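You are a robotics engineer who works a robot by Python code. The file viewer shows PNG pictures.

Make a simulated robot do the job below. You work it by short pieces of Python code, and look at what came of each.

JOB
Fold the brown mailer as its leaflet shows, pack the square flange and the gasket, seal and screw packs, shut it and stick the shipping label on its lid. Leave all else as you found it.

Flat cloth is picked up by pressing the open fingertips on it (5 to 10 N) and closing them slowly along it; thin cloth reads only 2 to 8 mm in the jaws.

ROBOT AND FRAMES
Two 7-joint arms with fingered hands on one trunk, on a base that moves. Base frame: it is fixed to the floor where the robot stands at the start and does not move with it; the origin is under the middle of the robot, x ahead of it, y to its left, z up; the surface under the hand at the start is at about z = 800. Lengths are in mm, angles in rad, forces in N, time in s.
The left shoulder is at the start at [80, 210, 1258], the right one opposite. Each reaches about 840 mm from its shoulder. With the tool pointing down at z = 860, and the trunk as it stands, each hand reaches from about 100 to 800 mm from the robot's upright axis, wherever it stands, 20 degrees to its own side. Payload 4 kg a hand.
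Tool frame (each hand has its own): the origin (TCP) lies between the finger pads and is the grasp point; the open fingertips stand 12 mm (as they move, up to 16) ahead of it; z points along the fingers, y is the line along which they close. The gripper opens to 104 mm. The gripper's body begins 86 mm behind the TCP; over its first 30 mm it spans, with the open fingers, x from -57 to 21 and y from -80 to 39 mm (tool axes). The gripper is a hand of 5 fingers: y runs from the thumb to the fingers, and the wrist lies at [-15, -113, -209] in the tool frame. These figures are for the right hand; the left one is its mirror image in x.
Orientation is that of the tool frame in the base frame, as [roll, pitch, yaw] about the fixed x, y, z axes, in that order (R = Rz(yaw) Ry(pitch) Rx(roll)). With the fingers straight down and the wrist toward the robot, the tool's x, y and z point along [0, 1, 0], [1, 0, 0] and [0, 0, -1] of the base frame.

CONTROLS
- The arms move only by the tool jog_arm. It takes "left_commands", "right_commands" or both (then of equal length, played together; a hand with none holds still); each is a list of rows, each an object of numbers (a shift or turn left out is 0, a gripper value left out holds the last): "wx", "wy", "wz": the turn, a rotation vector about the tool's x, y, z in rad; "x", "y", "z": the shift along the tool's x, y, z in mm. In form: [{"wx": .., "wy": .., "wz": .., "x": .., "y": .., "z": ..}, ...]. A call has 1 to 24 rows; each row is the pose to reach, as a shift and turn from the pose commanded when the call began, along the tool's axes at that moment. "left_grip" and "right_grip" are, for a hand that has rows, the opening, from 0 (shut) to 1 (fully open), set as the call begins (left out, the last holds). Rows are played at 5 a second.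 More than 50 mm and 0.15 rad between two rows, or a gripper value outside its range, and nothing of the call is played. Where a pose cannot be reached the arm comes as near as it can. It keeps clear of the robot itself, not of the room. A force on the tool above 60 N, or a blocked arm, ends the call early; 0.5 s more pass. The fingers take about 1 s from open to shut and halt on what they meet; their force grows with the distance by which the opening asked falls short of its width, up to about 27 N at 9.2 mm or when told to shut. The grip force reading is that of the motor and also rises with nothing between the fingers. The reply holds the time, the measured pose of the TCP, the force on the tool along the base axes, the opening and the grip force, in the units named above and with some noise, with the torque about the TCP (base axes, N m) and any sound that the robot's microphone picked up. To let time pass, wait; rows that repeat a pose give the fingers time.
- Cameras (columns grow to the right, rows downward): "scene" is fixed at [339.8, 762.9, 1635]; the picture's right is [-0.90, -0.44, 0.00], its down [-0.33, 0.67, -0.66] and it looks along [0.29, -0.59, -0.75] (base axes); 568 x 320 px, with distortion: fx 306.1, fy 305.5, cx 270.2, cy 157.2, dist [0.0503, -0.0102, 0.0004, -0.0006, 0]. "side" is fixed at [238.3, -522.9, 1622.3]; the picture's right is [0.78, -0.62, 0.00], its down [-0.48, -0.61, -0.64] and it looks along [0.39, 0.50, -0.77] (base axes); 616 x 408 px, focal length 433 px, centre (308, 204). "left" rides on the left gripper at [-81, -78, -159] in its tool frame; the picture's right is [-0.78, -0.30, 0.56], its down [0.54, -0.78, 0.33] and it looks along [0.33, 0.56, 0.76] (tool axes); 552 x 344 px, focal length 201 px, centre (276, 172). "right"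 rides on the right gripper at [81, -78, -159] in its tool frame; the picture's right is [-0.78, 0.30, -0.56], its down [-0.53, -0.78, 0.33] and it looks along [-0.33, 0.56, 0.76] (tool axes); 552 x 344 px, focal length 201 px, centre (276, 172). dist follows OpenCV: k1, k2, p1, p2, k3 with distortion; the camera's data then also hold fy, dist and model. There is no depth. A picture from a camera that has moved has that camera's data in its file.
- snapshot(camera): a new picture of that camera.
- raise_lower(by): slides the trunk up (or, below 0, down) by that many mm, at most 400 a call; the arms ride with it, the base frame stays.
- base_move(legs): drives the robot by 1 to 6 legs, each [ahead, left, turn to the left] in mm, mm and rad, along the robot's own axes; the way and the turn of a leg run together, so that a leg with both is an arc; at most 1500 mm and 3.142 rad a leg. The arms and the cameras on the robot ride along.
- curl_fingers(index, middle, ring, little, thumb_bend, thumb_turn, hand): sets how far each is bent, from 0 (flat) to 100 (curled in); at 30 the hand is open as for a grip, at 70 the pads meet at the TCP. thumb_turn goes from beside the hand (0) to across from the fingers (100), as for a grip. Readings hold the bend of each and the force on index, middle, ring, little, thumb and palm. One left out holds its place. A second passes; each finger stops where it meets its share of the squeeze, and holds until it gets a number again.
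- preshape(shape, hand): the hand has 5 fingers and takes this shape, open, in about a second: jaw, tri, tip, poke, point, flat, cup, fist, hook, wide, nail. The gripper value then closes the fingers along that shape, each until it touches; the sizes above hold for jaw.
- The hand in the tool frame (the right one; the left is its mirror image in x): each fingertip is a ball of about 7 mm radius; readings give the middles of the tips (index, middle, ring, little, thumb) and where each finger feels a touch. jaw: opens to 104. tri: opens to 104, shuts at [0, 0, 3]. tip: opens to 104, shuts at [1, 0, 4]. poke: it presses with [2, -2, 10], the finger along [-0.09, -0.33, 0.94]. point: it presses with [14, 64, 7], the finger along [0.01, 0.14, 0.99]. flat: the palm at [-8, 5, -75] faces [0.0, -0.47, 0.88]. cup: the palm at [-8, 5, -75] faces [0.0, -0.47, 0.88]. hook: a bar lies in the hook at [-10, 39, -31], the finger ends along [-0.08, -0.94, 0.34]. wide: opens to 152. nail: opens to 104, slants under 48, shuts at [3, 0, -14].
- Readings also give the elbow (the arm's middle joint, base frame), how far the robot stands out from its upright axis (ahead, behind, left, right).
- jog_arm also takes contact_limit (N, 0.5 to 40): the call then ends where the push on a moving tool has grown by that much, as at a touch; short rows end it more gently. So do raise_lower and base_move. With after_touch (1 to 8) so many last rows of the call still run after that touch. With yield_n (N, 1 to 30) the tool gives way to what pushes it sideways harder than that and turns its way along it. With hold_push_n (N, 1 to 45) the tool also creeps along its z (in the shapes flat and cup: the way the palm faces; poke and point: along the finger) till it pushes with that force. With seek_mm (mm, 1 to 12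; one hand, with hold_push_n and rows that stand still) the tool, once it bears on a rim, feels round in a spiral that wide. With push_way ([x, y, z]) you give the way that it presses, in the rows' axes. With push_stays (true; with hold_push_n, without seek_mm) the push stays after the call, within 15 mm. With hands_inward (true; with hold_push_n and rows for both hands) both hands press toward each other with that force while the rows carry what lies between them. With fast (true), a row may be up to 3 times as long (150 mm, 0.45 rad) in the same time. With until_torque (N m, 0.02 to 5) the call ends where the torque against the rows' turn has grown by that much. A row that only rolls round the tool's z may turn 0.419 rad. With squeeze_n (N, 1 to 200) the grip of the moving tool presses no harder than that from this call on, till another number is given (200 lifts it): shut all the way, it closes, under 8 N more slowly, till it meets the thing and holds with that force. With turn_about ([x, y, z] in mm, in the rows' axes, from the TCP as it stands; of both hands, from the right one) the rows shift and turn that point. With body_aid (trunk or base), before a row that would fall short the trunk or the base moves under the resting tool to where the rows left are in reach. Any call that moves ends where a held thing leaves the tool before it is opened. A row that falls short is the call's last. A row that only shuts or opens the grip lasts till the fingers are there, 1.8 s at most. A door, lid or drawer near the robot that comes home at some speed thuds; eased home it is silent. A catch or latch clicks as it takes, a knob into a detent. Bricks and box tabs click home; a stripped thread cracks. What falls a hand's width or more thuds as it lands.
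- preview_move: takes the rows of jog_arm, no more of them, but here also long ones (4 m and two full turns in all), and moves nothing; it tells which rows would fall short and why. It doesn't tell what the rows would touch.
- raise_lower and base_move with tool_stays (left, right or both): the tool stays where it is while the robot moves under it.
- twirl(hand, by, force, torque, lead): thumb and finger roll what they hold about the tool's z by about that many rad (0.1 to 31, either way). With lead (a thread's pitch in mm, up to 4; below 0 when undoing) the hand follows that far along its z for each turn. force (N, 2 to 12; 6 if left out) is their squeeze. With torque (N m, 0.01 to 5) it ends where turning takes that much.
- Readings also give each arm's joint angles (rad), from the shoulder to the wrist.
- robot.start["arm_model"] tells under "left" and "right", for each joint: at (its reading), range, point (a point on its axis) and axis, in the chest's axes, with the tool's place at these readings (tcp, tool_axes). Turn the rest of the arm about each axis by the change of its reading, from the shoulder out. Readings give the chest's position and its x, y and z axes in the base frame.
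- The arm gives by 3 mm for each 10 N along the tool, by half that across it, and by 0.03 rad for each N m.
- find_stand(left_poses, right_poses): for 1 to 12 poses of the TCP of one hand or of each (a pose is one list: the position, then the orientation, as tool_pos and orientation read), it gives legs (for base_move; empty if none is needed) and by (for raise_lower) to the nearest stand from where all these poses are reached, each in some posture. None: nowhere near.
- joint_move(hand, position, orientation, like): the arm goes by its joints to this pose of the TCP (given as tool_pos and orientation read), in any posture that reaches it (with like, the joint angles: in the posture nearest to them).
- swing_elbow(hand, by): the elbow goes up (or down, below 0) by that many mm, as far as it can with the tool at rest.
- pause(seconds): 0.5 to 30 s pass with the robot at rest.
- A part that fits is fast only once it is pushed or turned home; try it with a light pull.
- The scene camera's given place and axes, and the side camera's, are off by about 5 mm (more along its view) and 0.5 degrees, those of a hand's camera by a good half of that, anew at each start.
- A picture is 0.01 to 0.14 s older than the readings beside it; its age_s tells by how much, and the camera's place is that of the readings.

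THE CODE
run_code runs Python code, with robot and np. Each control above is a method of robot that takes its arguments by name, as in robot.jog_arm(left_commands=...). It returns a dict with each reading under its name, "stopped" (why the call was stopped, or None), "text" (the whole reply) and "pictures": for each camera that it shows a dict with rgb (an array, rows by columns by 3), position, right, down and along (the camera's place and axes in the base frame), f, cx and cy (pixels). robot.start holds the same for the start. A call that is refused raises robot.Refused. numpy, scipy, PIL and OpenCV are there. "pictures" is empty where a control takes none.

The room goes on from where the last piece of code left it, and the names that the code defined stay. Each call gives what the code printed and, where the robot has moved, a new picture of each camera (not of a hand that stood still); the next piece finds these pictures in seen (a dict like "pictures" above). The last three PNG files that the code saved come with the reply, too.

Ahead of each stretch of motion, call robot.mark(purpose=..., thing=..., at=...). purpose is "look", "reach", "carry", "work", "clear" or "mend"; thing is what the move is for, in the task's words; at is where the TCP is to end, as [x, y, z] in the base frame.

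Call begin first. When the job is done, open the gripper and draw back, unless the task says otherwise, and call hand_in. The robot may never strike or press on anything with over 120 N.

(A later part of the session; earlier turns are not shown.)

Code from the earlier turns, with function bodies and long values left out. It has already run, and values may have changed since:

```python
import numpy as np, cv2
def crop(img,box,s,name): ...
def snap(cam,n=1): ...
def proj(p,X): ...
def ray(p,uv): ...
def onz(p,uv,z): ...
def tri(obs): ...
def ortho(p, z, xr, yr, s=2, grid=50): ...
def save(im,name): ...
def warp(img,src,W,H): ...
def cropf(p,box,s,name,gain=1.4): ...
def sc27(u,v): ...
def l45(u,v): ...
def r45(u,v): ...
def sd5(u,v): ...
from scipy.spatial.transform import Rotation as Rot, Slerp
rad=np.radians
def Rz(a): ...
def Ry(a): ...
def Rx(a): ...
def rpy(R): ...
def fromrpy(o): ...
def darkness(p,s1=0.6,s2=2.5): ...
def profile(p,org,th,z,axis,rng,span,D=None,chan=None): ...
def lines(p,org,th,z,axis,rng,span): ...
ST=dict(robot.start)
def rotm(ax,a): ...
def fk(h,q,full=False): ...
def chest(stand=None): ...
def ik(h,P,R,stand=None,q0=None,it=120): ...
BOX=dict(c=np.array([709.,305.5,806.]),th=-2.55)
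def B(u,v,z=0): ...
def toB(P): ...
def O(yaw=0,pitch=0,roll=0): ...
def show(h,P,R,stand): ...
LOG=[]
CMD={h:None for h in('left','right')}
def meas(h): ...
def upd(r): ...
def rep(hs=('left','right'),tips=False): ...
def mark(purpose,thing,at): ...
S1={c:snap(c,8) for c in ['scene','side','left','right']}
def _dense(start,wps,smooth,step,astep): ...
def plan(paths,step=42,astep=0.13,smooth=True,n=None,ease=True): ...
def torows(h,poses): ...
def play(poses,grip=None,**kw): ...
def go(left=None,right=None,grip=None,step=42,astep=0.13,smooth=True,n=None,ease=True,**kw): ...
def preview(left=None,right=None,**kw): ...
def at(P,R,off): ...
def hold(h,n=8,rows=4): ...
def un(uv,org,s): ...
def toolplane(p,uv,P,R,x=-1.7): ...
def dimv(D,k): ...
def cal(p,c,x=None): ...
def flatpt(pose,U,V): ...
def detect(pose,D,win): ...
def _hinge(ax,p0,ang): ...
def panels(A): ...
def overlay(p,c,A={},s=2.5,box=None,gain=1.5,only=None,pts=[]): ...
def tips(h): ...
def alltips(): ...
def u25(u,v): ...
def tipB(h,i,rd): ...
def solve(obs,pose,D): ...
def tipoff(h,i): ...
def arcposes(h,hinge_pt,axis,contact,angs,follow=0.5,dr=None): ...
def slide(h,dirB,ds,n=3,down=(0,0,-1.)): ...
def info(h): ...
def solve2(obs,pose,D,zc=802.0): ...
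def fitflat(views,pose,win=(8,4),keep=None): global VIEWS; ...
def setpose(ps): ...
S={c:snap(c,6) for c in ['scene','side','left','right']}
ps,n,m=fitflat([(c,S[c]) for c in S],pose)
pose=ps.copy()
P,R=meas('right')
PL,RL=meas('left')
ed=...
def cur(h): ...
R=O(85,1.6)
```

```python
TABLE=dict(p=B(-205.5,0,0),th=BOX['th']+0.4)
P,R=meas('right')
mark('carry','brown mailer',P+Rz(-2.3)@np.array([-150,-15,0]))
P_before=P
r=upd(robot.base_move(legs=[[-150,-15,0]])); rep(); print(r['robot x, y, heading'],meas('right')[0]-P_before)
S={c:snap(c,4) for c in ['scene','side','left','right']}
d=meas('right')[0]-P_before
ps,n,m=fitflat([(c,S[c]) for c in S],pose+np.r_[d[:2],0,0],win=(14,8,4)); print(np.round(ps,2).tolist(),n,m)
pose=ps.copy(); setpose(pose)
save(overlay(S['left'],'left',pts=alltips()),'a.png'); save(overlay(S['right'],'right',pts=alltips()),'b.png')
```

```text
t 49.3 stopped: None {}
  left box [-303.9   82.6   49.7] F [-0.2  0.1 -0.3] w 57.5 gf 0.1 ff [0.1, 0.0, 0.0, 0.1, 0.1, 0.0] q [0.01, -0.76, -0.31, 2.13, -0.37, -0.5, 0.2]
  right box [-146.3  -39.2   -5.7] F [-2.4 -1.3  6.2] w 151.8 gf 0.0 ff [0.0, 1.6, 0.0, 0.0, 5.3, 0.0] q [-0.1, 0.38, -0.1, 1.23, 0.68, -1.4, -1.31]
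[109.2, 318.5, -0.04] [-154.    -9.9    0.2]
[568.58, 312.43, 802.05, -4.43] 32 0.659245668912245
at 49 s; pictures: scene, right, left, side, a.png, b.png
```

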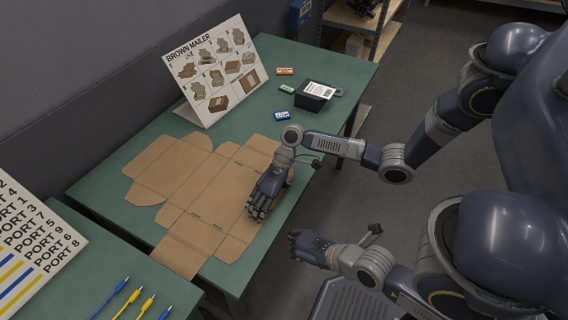

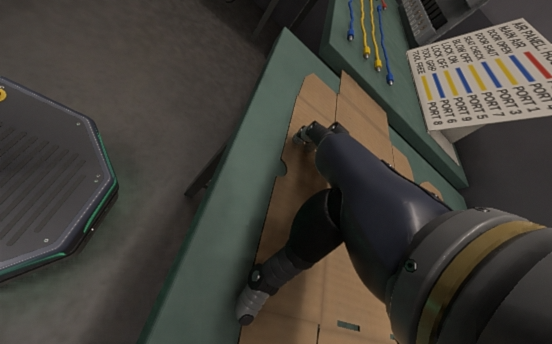

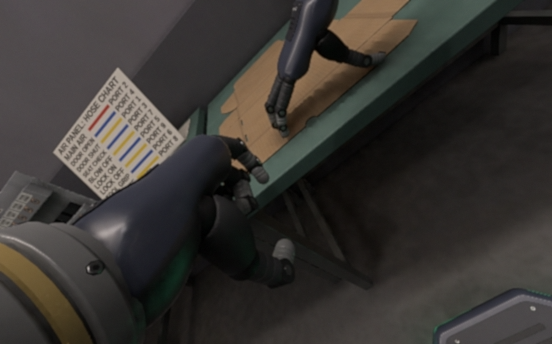

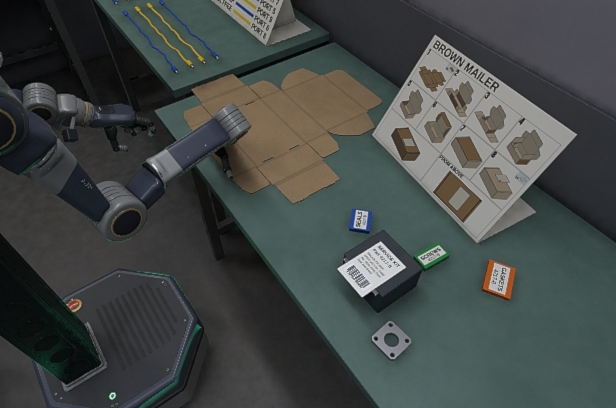

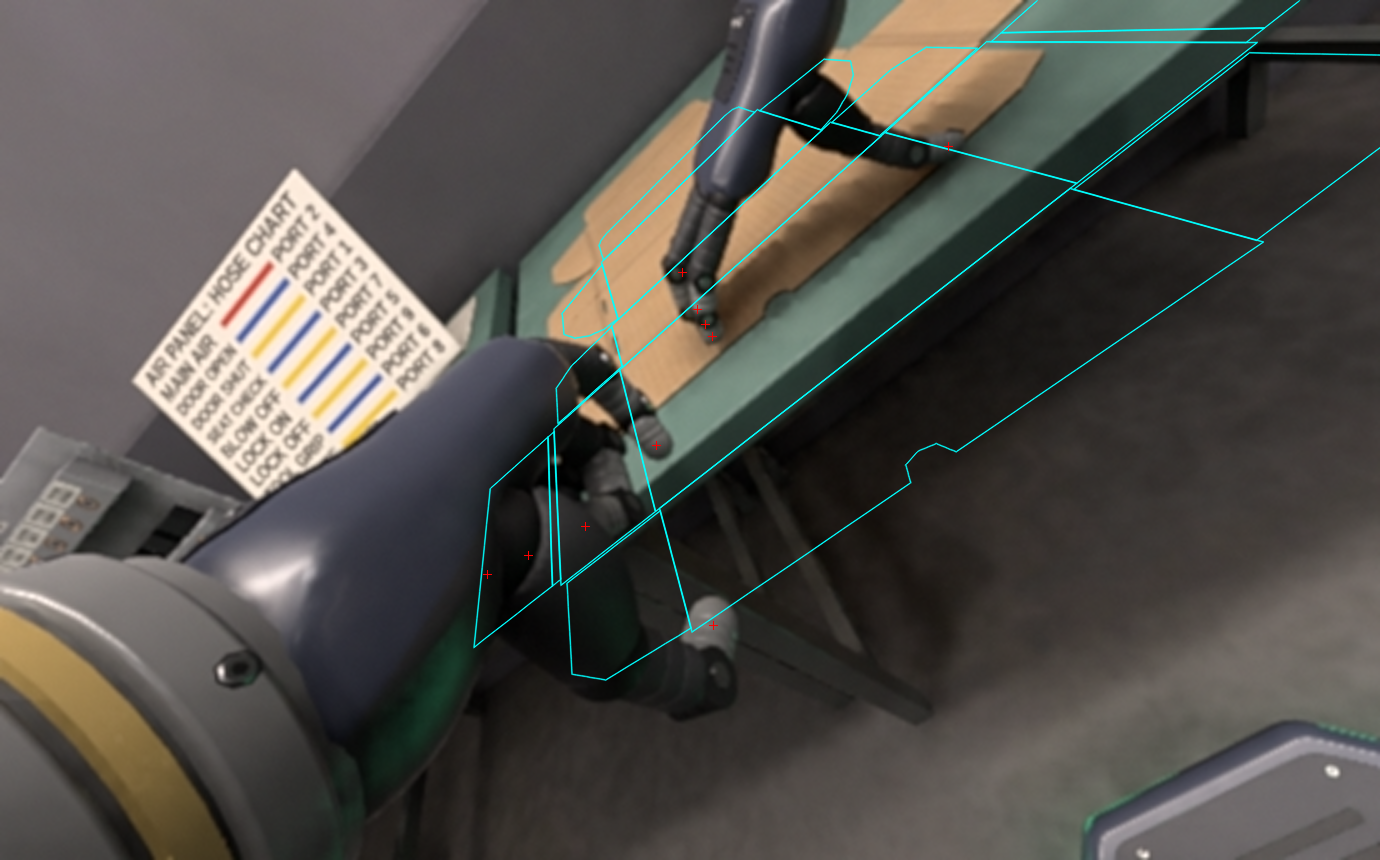

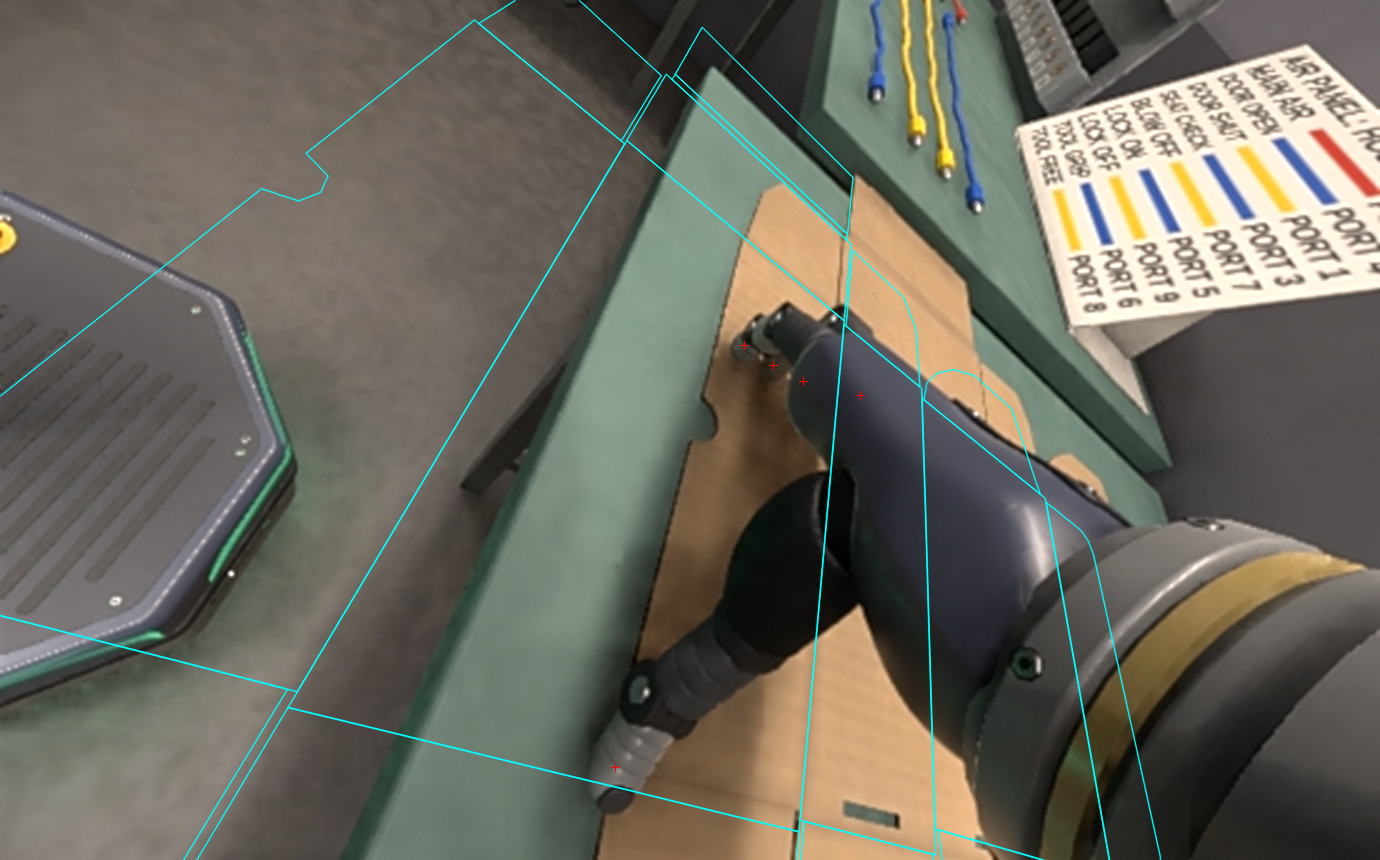

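```python
ps,n,m=fitflat([(c,S[c]) for c in S],[722.25,305.42,802.05,-3.47]); print(np.round(ps,2).tolist(),n,m)
pose=ps.copy(); setpose(pose)
ixL=np.array([-0.9,33.8,-9.0]); ixR=ixL*[-1,1,1]
RL_=O(0,-7); RR_=O(0,-7)
P,R=cur('right')
Rw=[(P+[0,0,22],R),(B(-60,-140,60),O(45,-3)),at(B(88,-232,40),RR_,ixR)]
Lw=[(B(-150,160,70),O(-4,5)),at(B(88,230,40),RL_,ixL)]
preview(left=Lw,right=Rw)
mark('mend','brown mailer',Rw[-1][0])
r=go(left=Lw,right=Rw,grip=dict(left=0.5)); rep()
r=upd(robot.preshape(shape='nail',hand='right'))
r=go(left=[at(B(87,230,17),RL_,ixL)],right=[at(B(87,-232,17),RR_,ixR)],grip=dict(right=0.5),step=6); rep(tips=True)
S={c:snap(c,4) for c in ['left','right']}
save(overlay(S['left'],'left',pts=alltips()),'a.png'); save(overlay(S['right'],'right',pts=alltips()),'b.png')
```

```text
[724.19, 304.85, 802.05, -3.39] 117 0.1827747668230159
14 rows; every row is in reach
left fingertips at the last pose, as now bent (base frame): [[827.0, 529.0, 836.0], [793.0, 540.0, 882.0], [792.0, 557.0, 890.0], [792.0, 568.0, 896.0], [755.0, 534.0, 846.0]]
right fingertips at the last pose, as now bent (base frame): [[847.0, 67.0, 844.0], [847.0, 49.0, 844.0], [846.0, 33.0, 848.0], [842.0, 16.0, 869.0], [682.0, 75.0, 867.0]]
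t 53.2 stopped: None {}
  left box [ 53.1 230.5  35.5] F [ 0.1 -0.4 -0.2] w 52.3 gf 0.1 ff [0.0, 0.0, 0.1, 0.0, 0.1, 0.0] q [0.09, 0.81, 0.02, 0.77, 0.05, -1.05, -0.14]
  right box [  53.  -234.5   39.6] F [-0.8  0.3  0.8] w 151.6 gf 0.1 ff [0.0, 0.0, 0.0, 0.1, 0.1, 0.0] q [0.01, 0.77, 0.08, 0.86, -0.04, -1.1, -0.05]
t 56.6 stopped: None {}
  left box [ 52.2 231.1  12. ] F [ 0.2 -0.2  0.5] w 52.3 gf 0.0 ff [0.0, 0.0, 0.1, 0.0, 0.1, 0.0] q [0.09, 0.81, 0.02, 0.7, 0.06, -0.98, -0.15]
    tips tool [[-0.1, 32.4, -11.4], [8.7, -4.3, -47.0], [25.3, -6.9, -55.2], [35.7, -8.7, -61.9], [-0.8, -33.1, -12.8]] 
    tips box [[85.8, 231.0, 19.3], [53.8, 240.1, 59.1], [52.3, 256.7, 67.5], [51.4, 267.1, 74.3], [21.0, 230.5, 28.8]]
  right box [  51.4 -232.1   12.8] F [ 0.  -0.7 -0.1] w 52.1 gf 0.1 ff [0.0, 0.0, 0.0, 0.0, 0.0, 0.0] q [0.02, 0.76, 0.09, 0.79, -0.02, -1.01, -0.07]
    tips tool [[0.1, 32.6, -11.5], [-9.5, -3.8, -46.8], [-25.9, -7.3, -55.3], [-35.8, -8.4, -61.9], [-0.4, -34.4, -11.7]] 
    tips box [[85.2, -232.0, 20.3], [53.3, -241.7, 59.7], [50.9, -258.1, 68.6], [50.6, -268.0, 75.2], [18.7, -232.6, 28.6]]
at 57 s; pictures: scene, right, left, side, a.png, b.png
```

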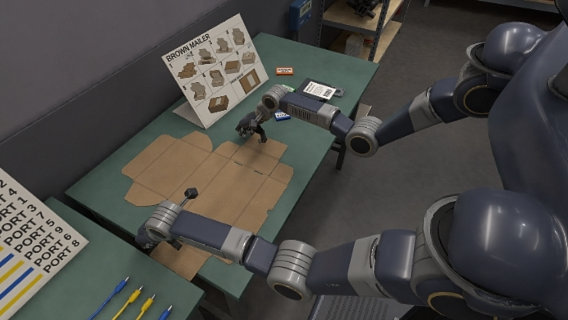

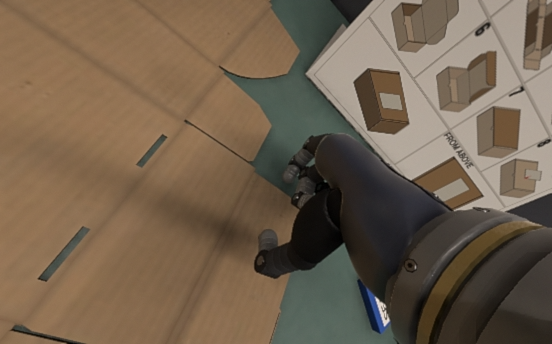

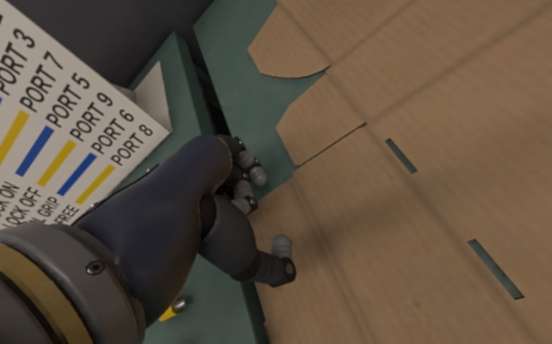

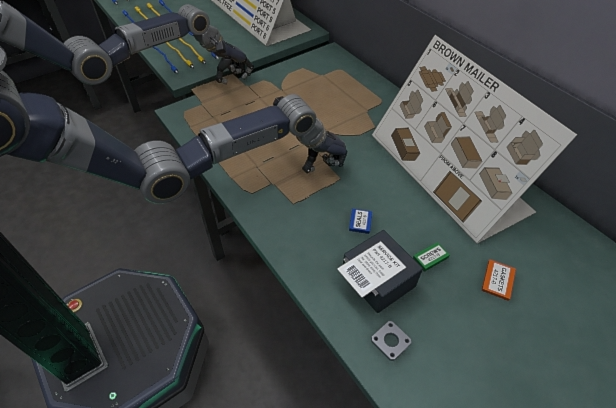

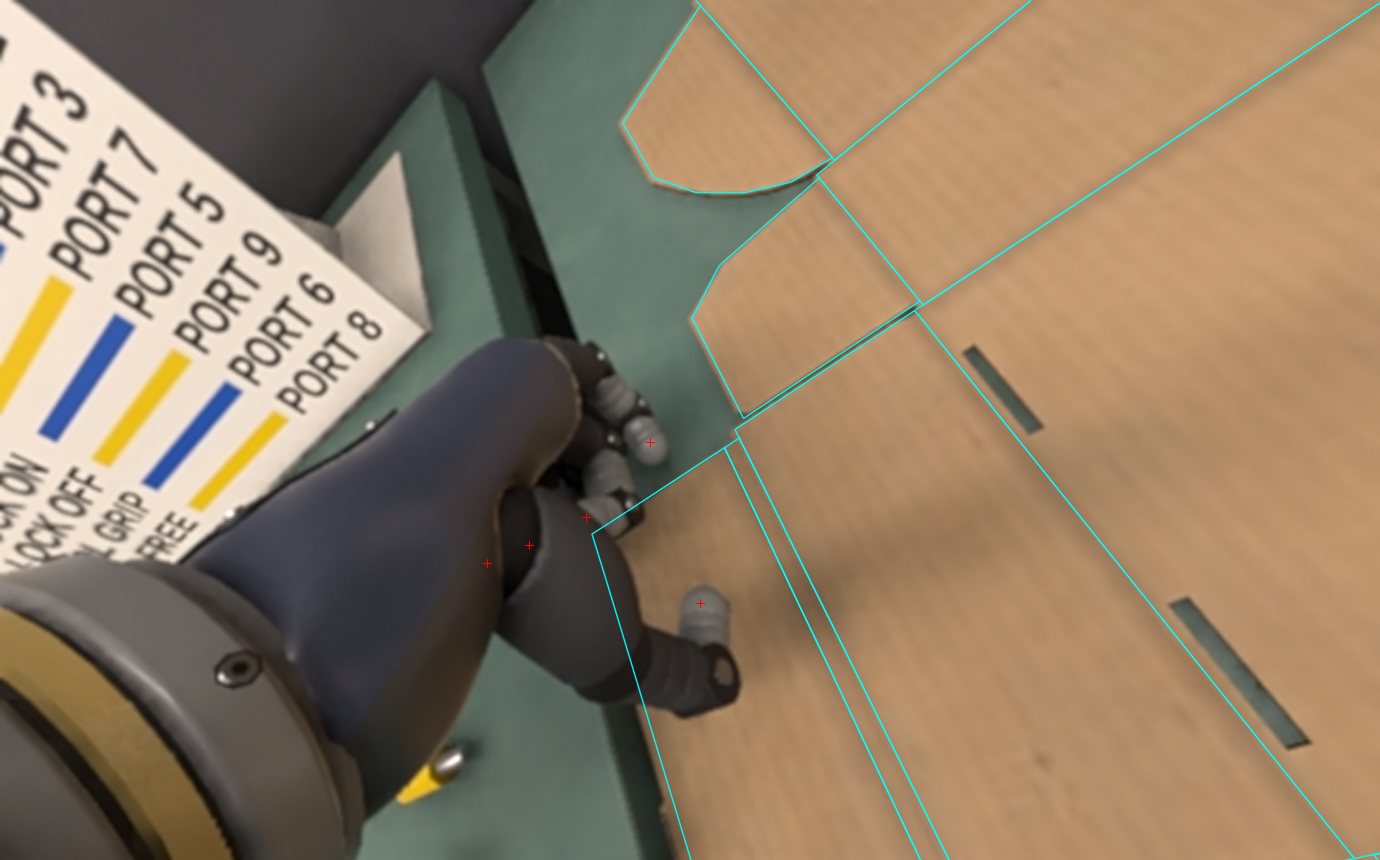

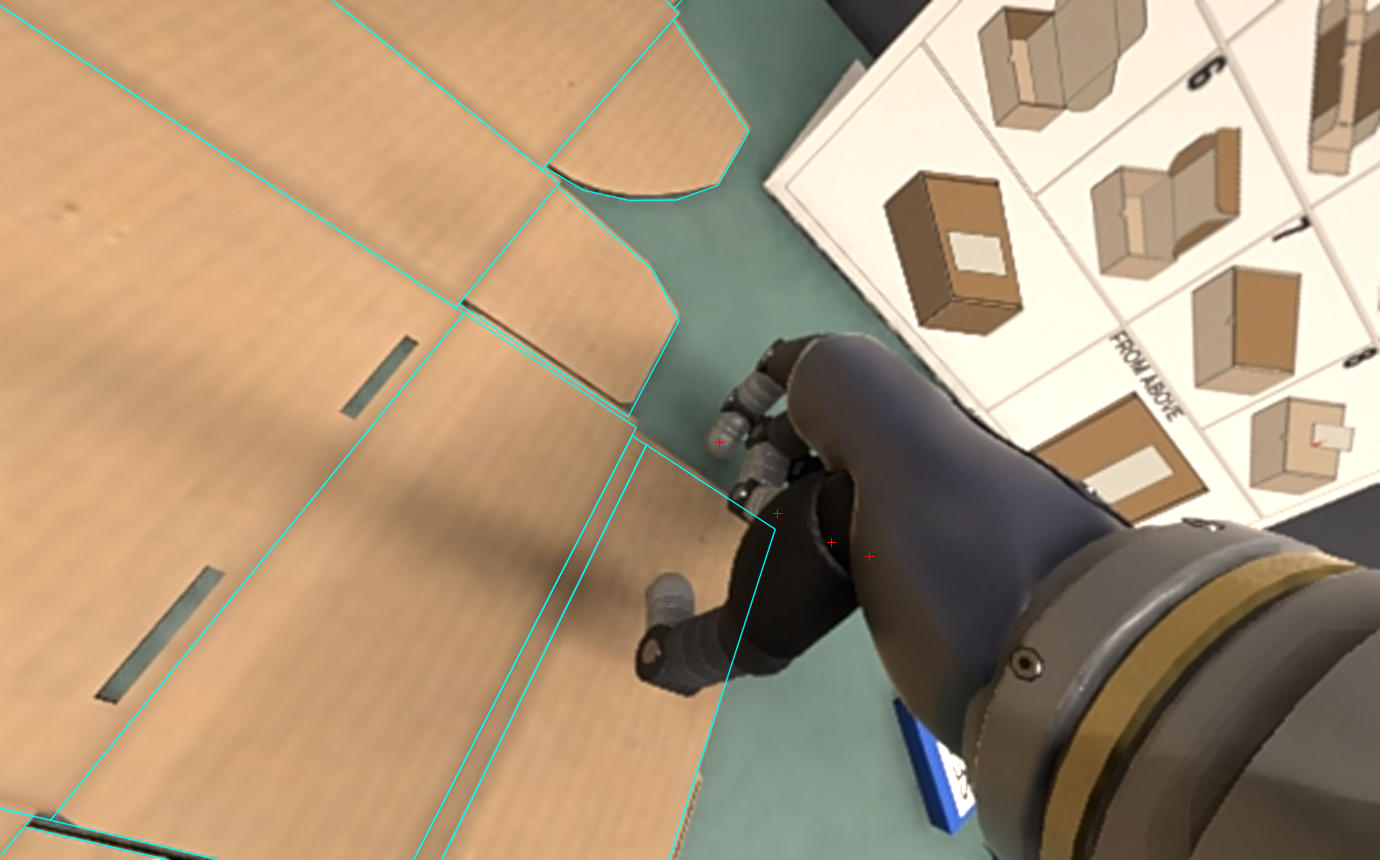

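```python
PL,RL=meas('left'); PR,RR=meas('right')
dv=Rz(BOX['th'])@np.array([-159,-10,0.])
mark('carry','brown mailer',PR+dv-[0,0,11])
go(left=[(PL-[0,0,9.5],RL)],right=[(PR-[0,0,10.5],RR)],step=5,ease=False)
PL,RL=meas('left'); PR,RR=meas('right')
fr=[0,0,0,0.015,0.04,0.08,0.14,0.22,0.31,0.41,0.51,0.61,0.71,0.8,0.88,0.94,0.98,1,1]
r=play({'left':[(PL+dv*f,RL) for f in fr],'right':[(PR+dv*f,RR) for f in fr]},hold_push_n=2.5,push_way=[float(x) for x in RL.T@np.array([0,0,-1.])])
info('left'); info('right')
S={c:snap(c,4) for c in ['scene','side','left','right']}
pose_old=pose.copy()
ps,n,m=fitflat([(c,S[c]) for c in S],pose+np.r_[dv[:2]*153/159,0,0],win=(14,8,4)); print(np.round(ps,2).tolist(),n,m)
pose=ps.copy(); setpose(pose); print('table edge',toB(TABLE['p']))
save(overlay(S['left'],'left',pts=alltips()),'a.png'); save(overlay(S['right'],'right',pts=alltips()),'b.png')
```

```text
left thumb/index [-139.6  221.2   16.5] [-73.3 221.6   8.3] F [ 2.5 -0.4  2.9] ff [3.1, 0.0, 0.0, 0.0, 0.0, 0.0] touch [[-2.9, 29.7, -4.0], None, None, None, None]
  right thumb/index [-140.9 -242.5   16.3] [ -74.4 -241.9    8.4] F [0.5 0.1 3.8] ff [3.4, 0.0, 0.1, 0.1, 0.1, 0.1] touch [[2.2, 31.9, -4.2], None, None, None, None]
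[572.01, 305.65, 802.05, -3.3] 117 0.2550452510666451
table edge [-55.5   9.    0. ]
at 62 s; pictures: scene, right, left, side, a.png, b.png
```

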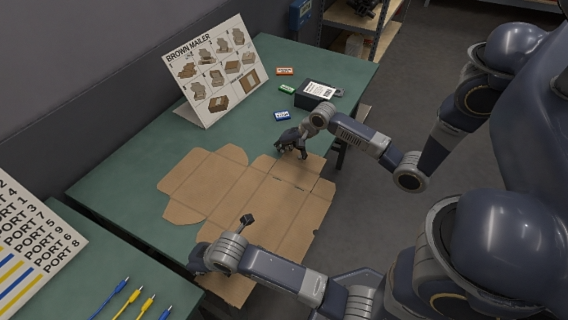

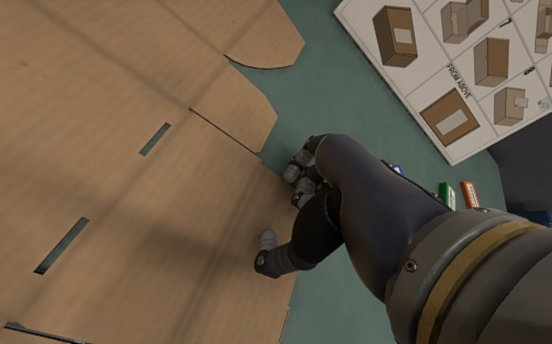

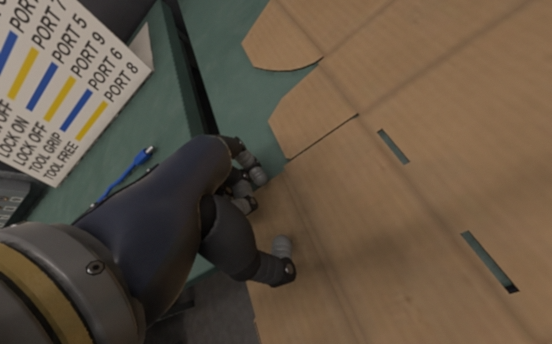

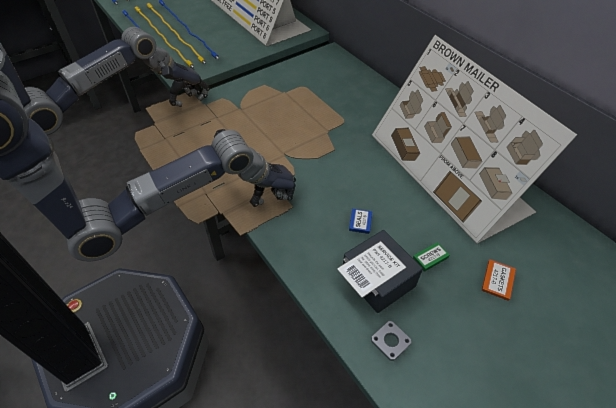

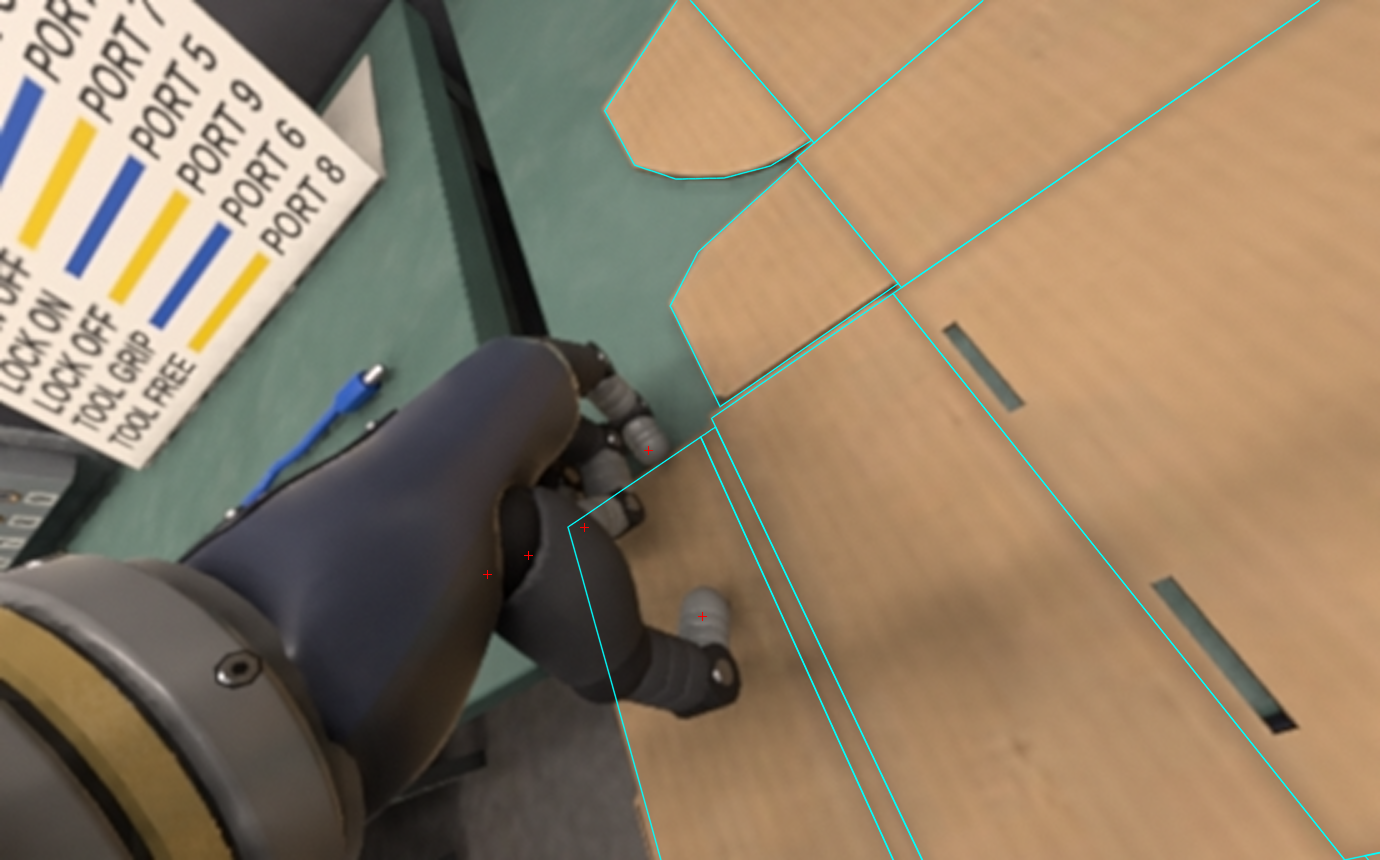

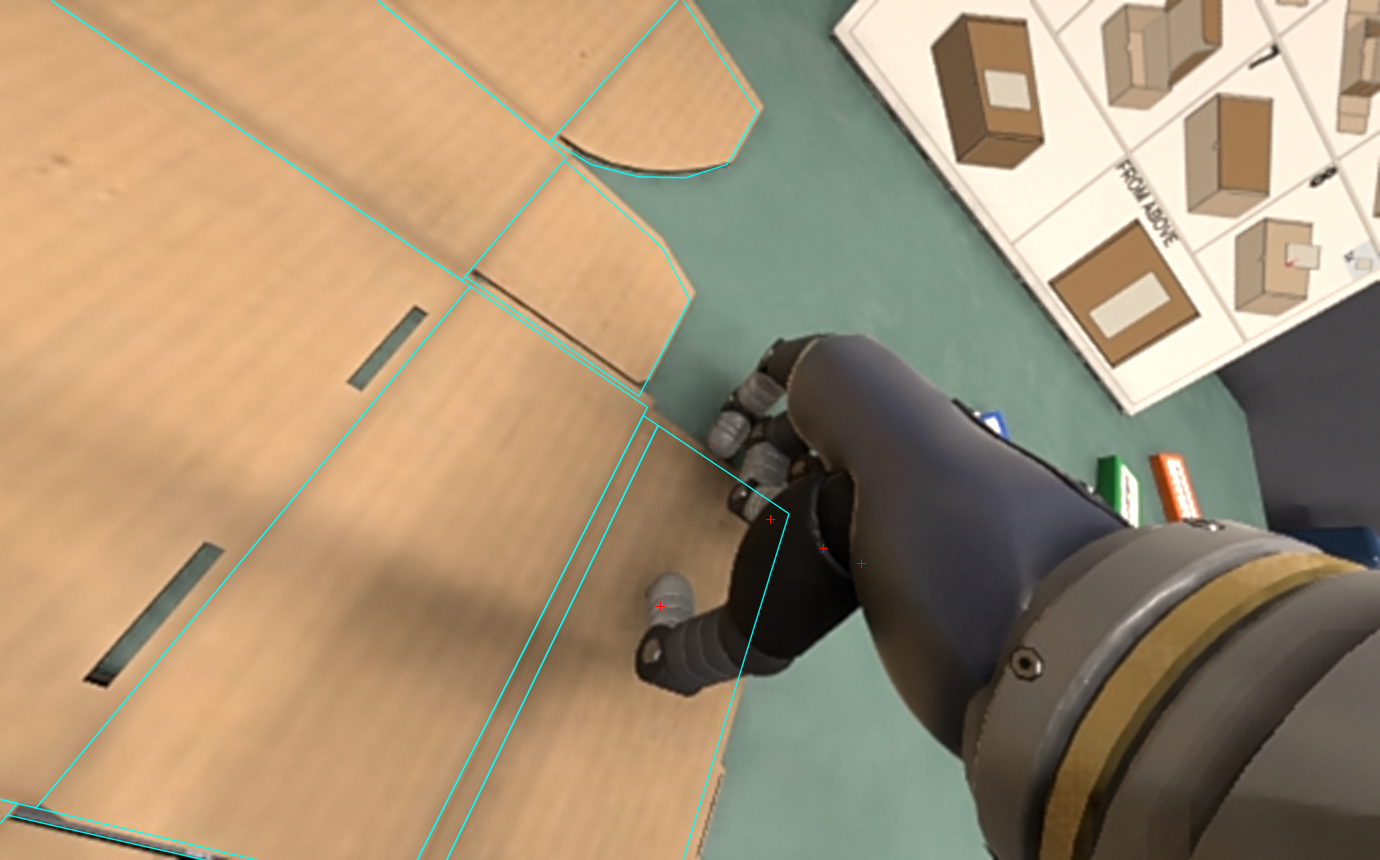

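```python
th=np.array([-0.3,-33.5,-11.5])
PL,RL=cur('left'); PR,RR=cur('right')
Lw=[(PL+[2,0,22],RL),at(B(-120,150,55),O(0,12),th),at(B(-182,85,15),O(0,28),th),at(B(-176,75,-14),O(0,31),th)]
Rw=[(PR+[2,0,22],RR),(B(20,-130,35),O(45,0)),(B(5,-50,6),O(80,0))]
preview(left=Lw,right=Rw)
mark('reach','front wall of the brown mailer',Lw[-1][0])
r=go(left=Lw,right=Rw); rep(tips=True)
r=hold('right',10,7); info('right')
S={c:snap(c,3) for c in ['left','right']}
save(overlay(S['left'],'left',pts=alltips()),'a.png'); save(overlay(S['right'],'right',pts=alltips()),'b.png')
```

```text
13 rows; every row is in reach
left fingertips at the last pose, as now bent (base frame): [[458.0, 387.0, 820.0], [408.0, 399.0, 832.0], [403.0, 415.0, 837.0], [399.0, 426.0, 843.0], [400.0, 389.0, 786.0]]
right fingertips at the last pose, as now bent (base frame): [[583.0, 286.0, 818.0], [584.0, 248.0, 854.0], [598.0, 241.0, 862.0], [609.0, 237.0, 869.0], [568.0, 221.0, 819.0]]
t 66.6 stopped: None {}
  left box [-141.4   74.7   -7.5] F [-0.4 -0.7  0.2] w 52.6 gf 0.1 ff [0.0, 0.0, 0.0, 0.0, 0.1, 0.1] q [-0.28, -0.64, -0.35, 1.72, -1.77, -0.6, 1.81]
    tips tool [[-0.1, 32.4, -11.4], [8.7, -4.3, -47.0], [25.3, -6.9, -55.2], [35.7, -8.7, -61.9], [-0.3, -33.5, -11.6]] 
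    tips box [[-119.4, 74.6, 18.9], [-169.2, 83.2, 30.7], [-175.7, 99.8, 36.5], [-180.7, 110.1, 41.4], [-176.2, 74.4, -14.7]]
  right box [  8.1 -50.8   5.8] F [-0.2 -1.1  1.1] w 52.3 gf 0.0 ff [0.0, 0.0, 0.0, 0.0, 0.0, 0.0] q [-0.06, 0.36, -0.1, 1.3, 0.64, -1.44, -1.23]
    tips tool [[0.1, 32.6, -11.5], [-9.5, -3.8, -46.8], [-25.9, -7.3, -55.3], [-35.8, -8.4, -61.9], [-0.4, -34.4, -11.7]] 
    tips box [[13.7, -18.7, 17.4], [16.8, -56.3, 52.6], [32.4, -62.6, 61.1], [41.9, -65.4, 67.7], [2.5, -84.7, 17.4]]
  right thumb/index [  2.5 -84.3  11.8] [ 13.8 -18.2  12. ] F [-1.1 -0.5  6.5] ff [4.4, 0.0, 0.0, 0.1, 5.6, 0.1] touch [[4.6, 30.6, -2.9], None, None, None, [-2.5, -30.3, -3.9]]
at 68 s; pictures: scene, right, left, side, a.png, b.png
```

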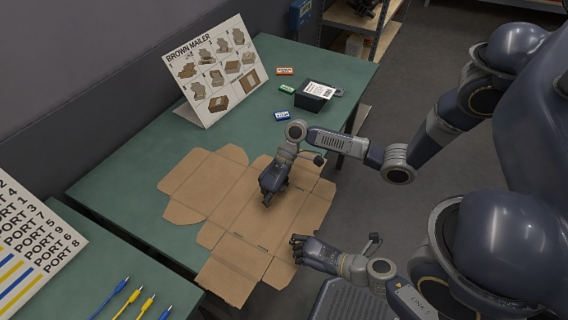

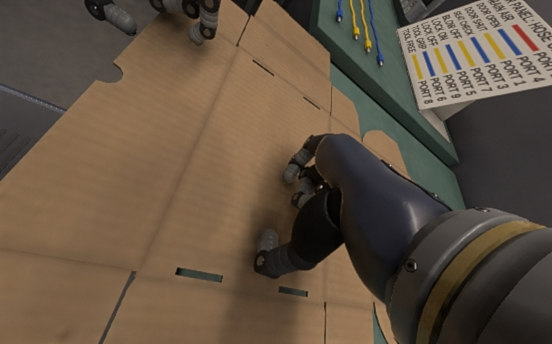

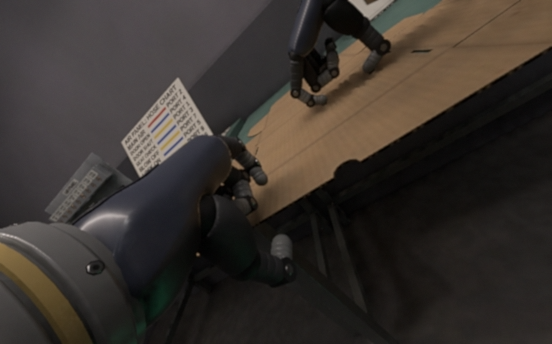

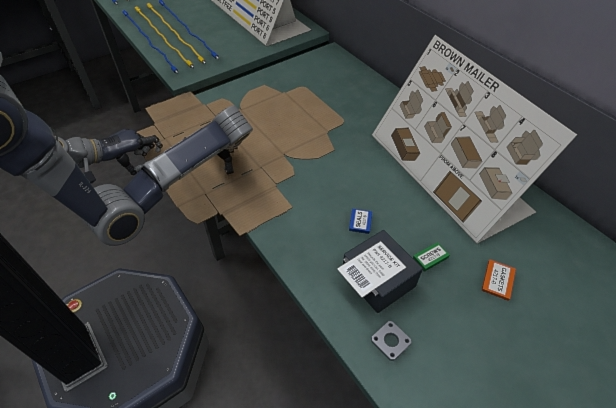

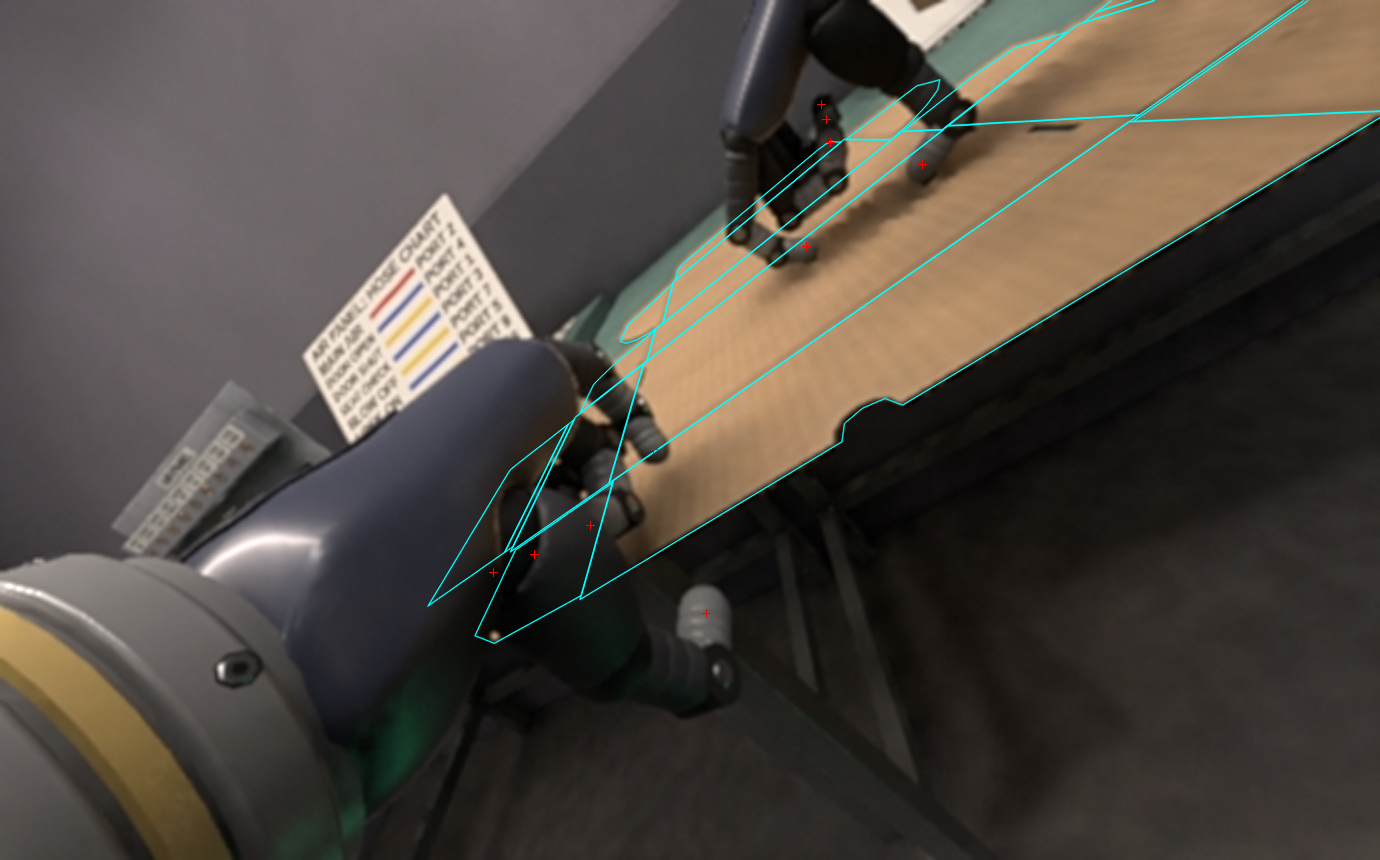

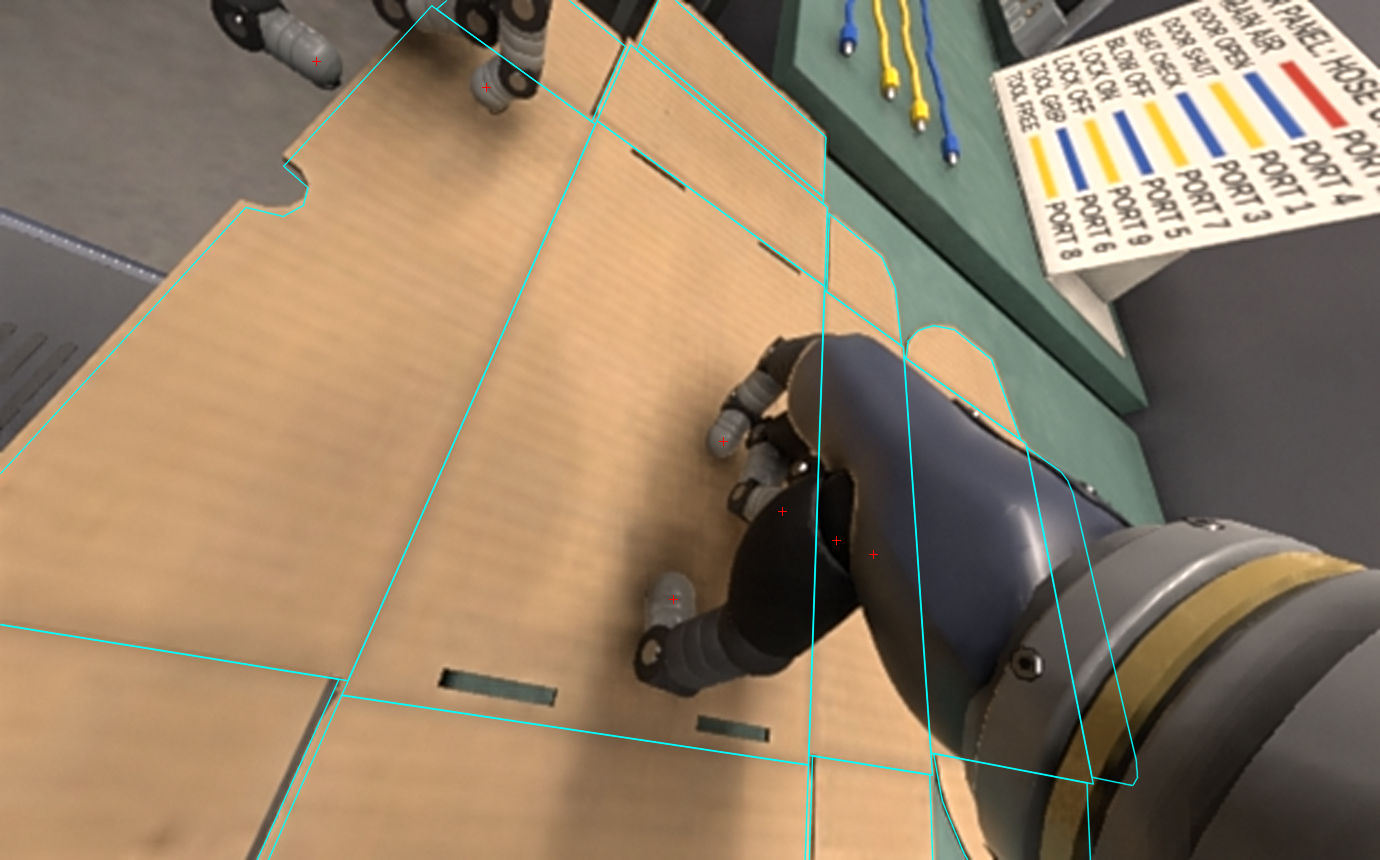

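```python
th=tipoff('left',4)
def fwall(a,r=63,d=9.,V=75):
    a=rad(a); return B(-79.2-r*np.cos(a)-d*np.sin(a),V,1+r*np.sin(a)-d*np.cos(a))
def pit(a): return np.interp(a,[0,30,120],[31,28,4])
Lw=[at(B(-158,75,-14),O(0,31),th),at(B(-144,75,-11),O(0,31),th)]+[at(fwall(a),O(0,pit(a)),th) for a in(8,20,32,45)]
mark('work','front wall of the brown mailer',Lw[-1][0])
pl=plan({'left':Lw},step=12); pl['left']+=[pl['left'][-1]]*2
r=play(pl); info('left'); info('right')
S={c:snap(c,3) for c in ['left','right']}
save(overlay(S['left'],'left',dict(f=45),pts=alltips()),'a.png'); save(overlay(S['right'],'right',dict(f=45),pts=alltips()),'b.png')
```

```text
left thumb/index [-131.8   76.1   40.1] [-71.4  76.   66.5] F [-3.6  2.3 -4.1] ff [0.1, 0.0, 0.0, 0.0, 5.3, 0.0] touch [None, None, None, None, [0.5, -29.9, -14.3]]
  right thumb/index [  2.  -82.5  15.5] [ 13.9 -18.1  16.3] F [ 1.6  0.3 12.3] ff [5.6, 0.0, 0.1, 0.1, 5.5, 0.0] touch [[3.2, 30.5, -3.0], None, None, None, [-3.3, -28.8, -4.0]]
at 71 s; pictures: scene, right, left, side, a.png, b.png
```

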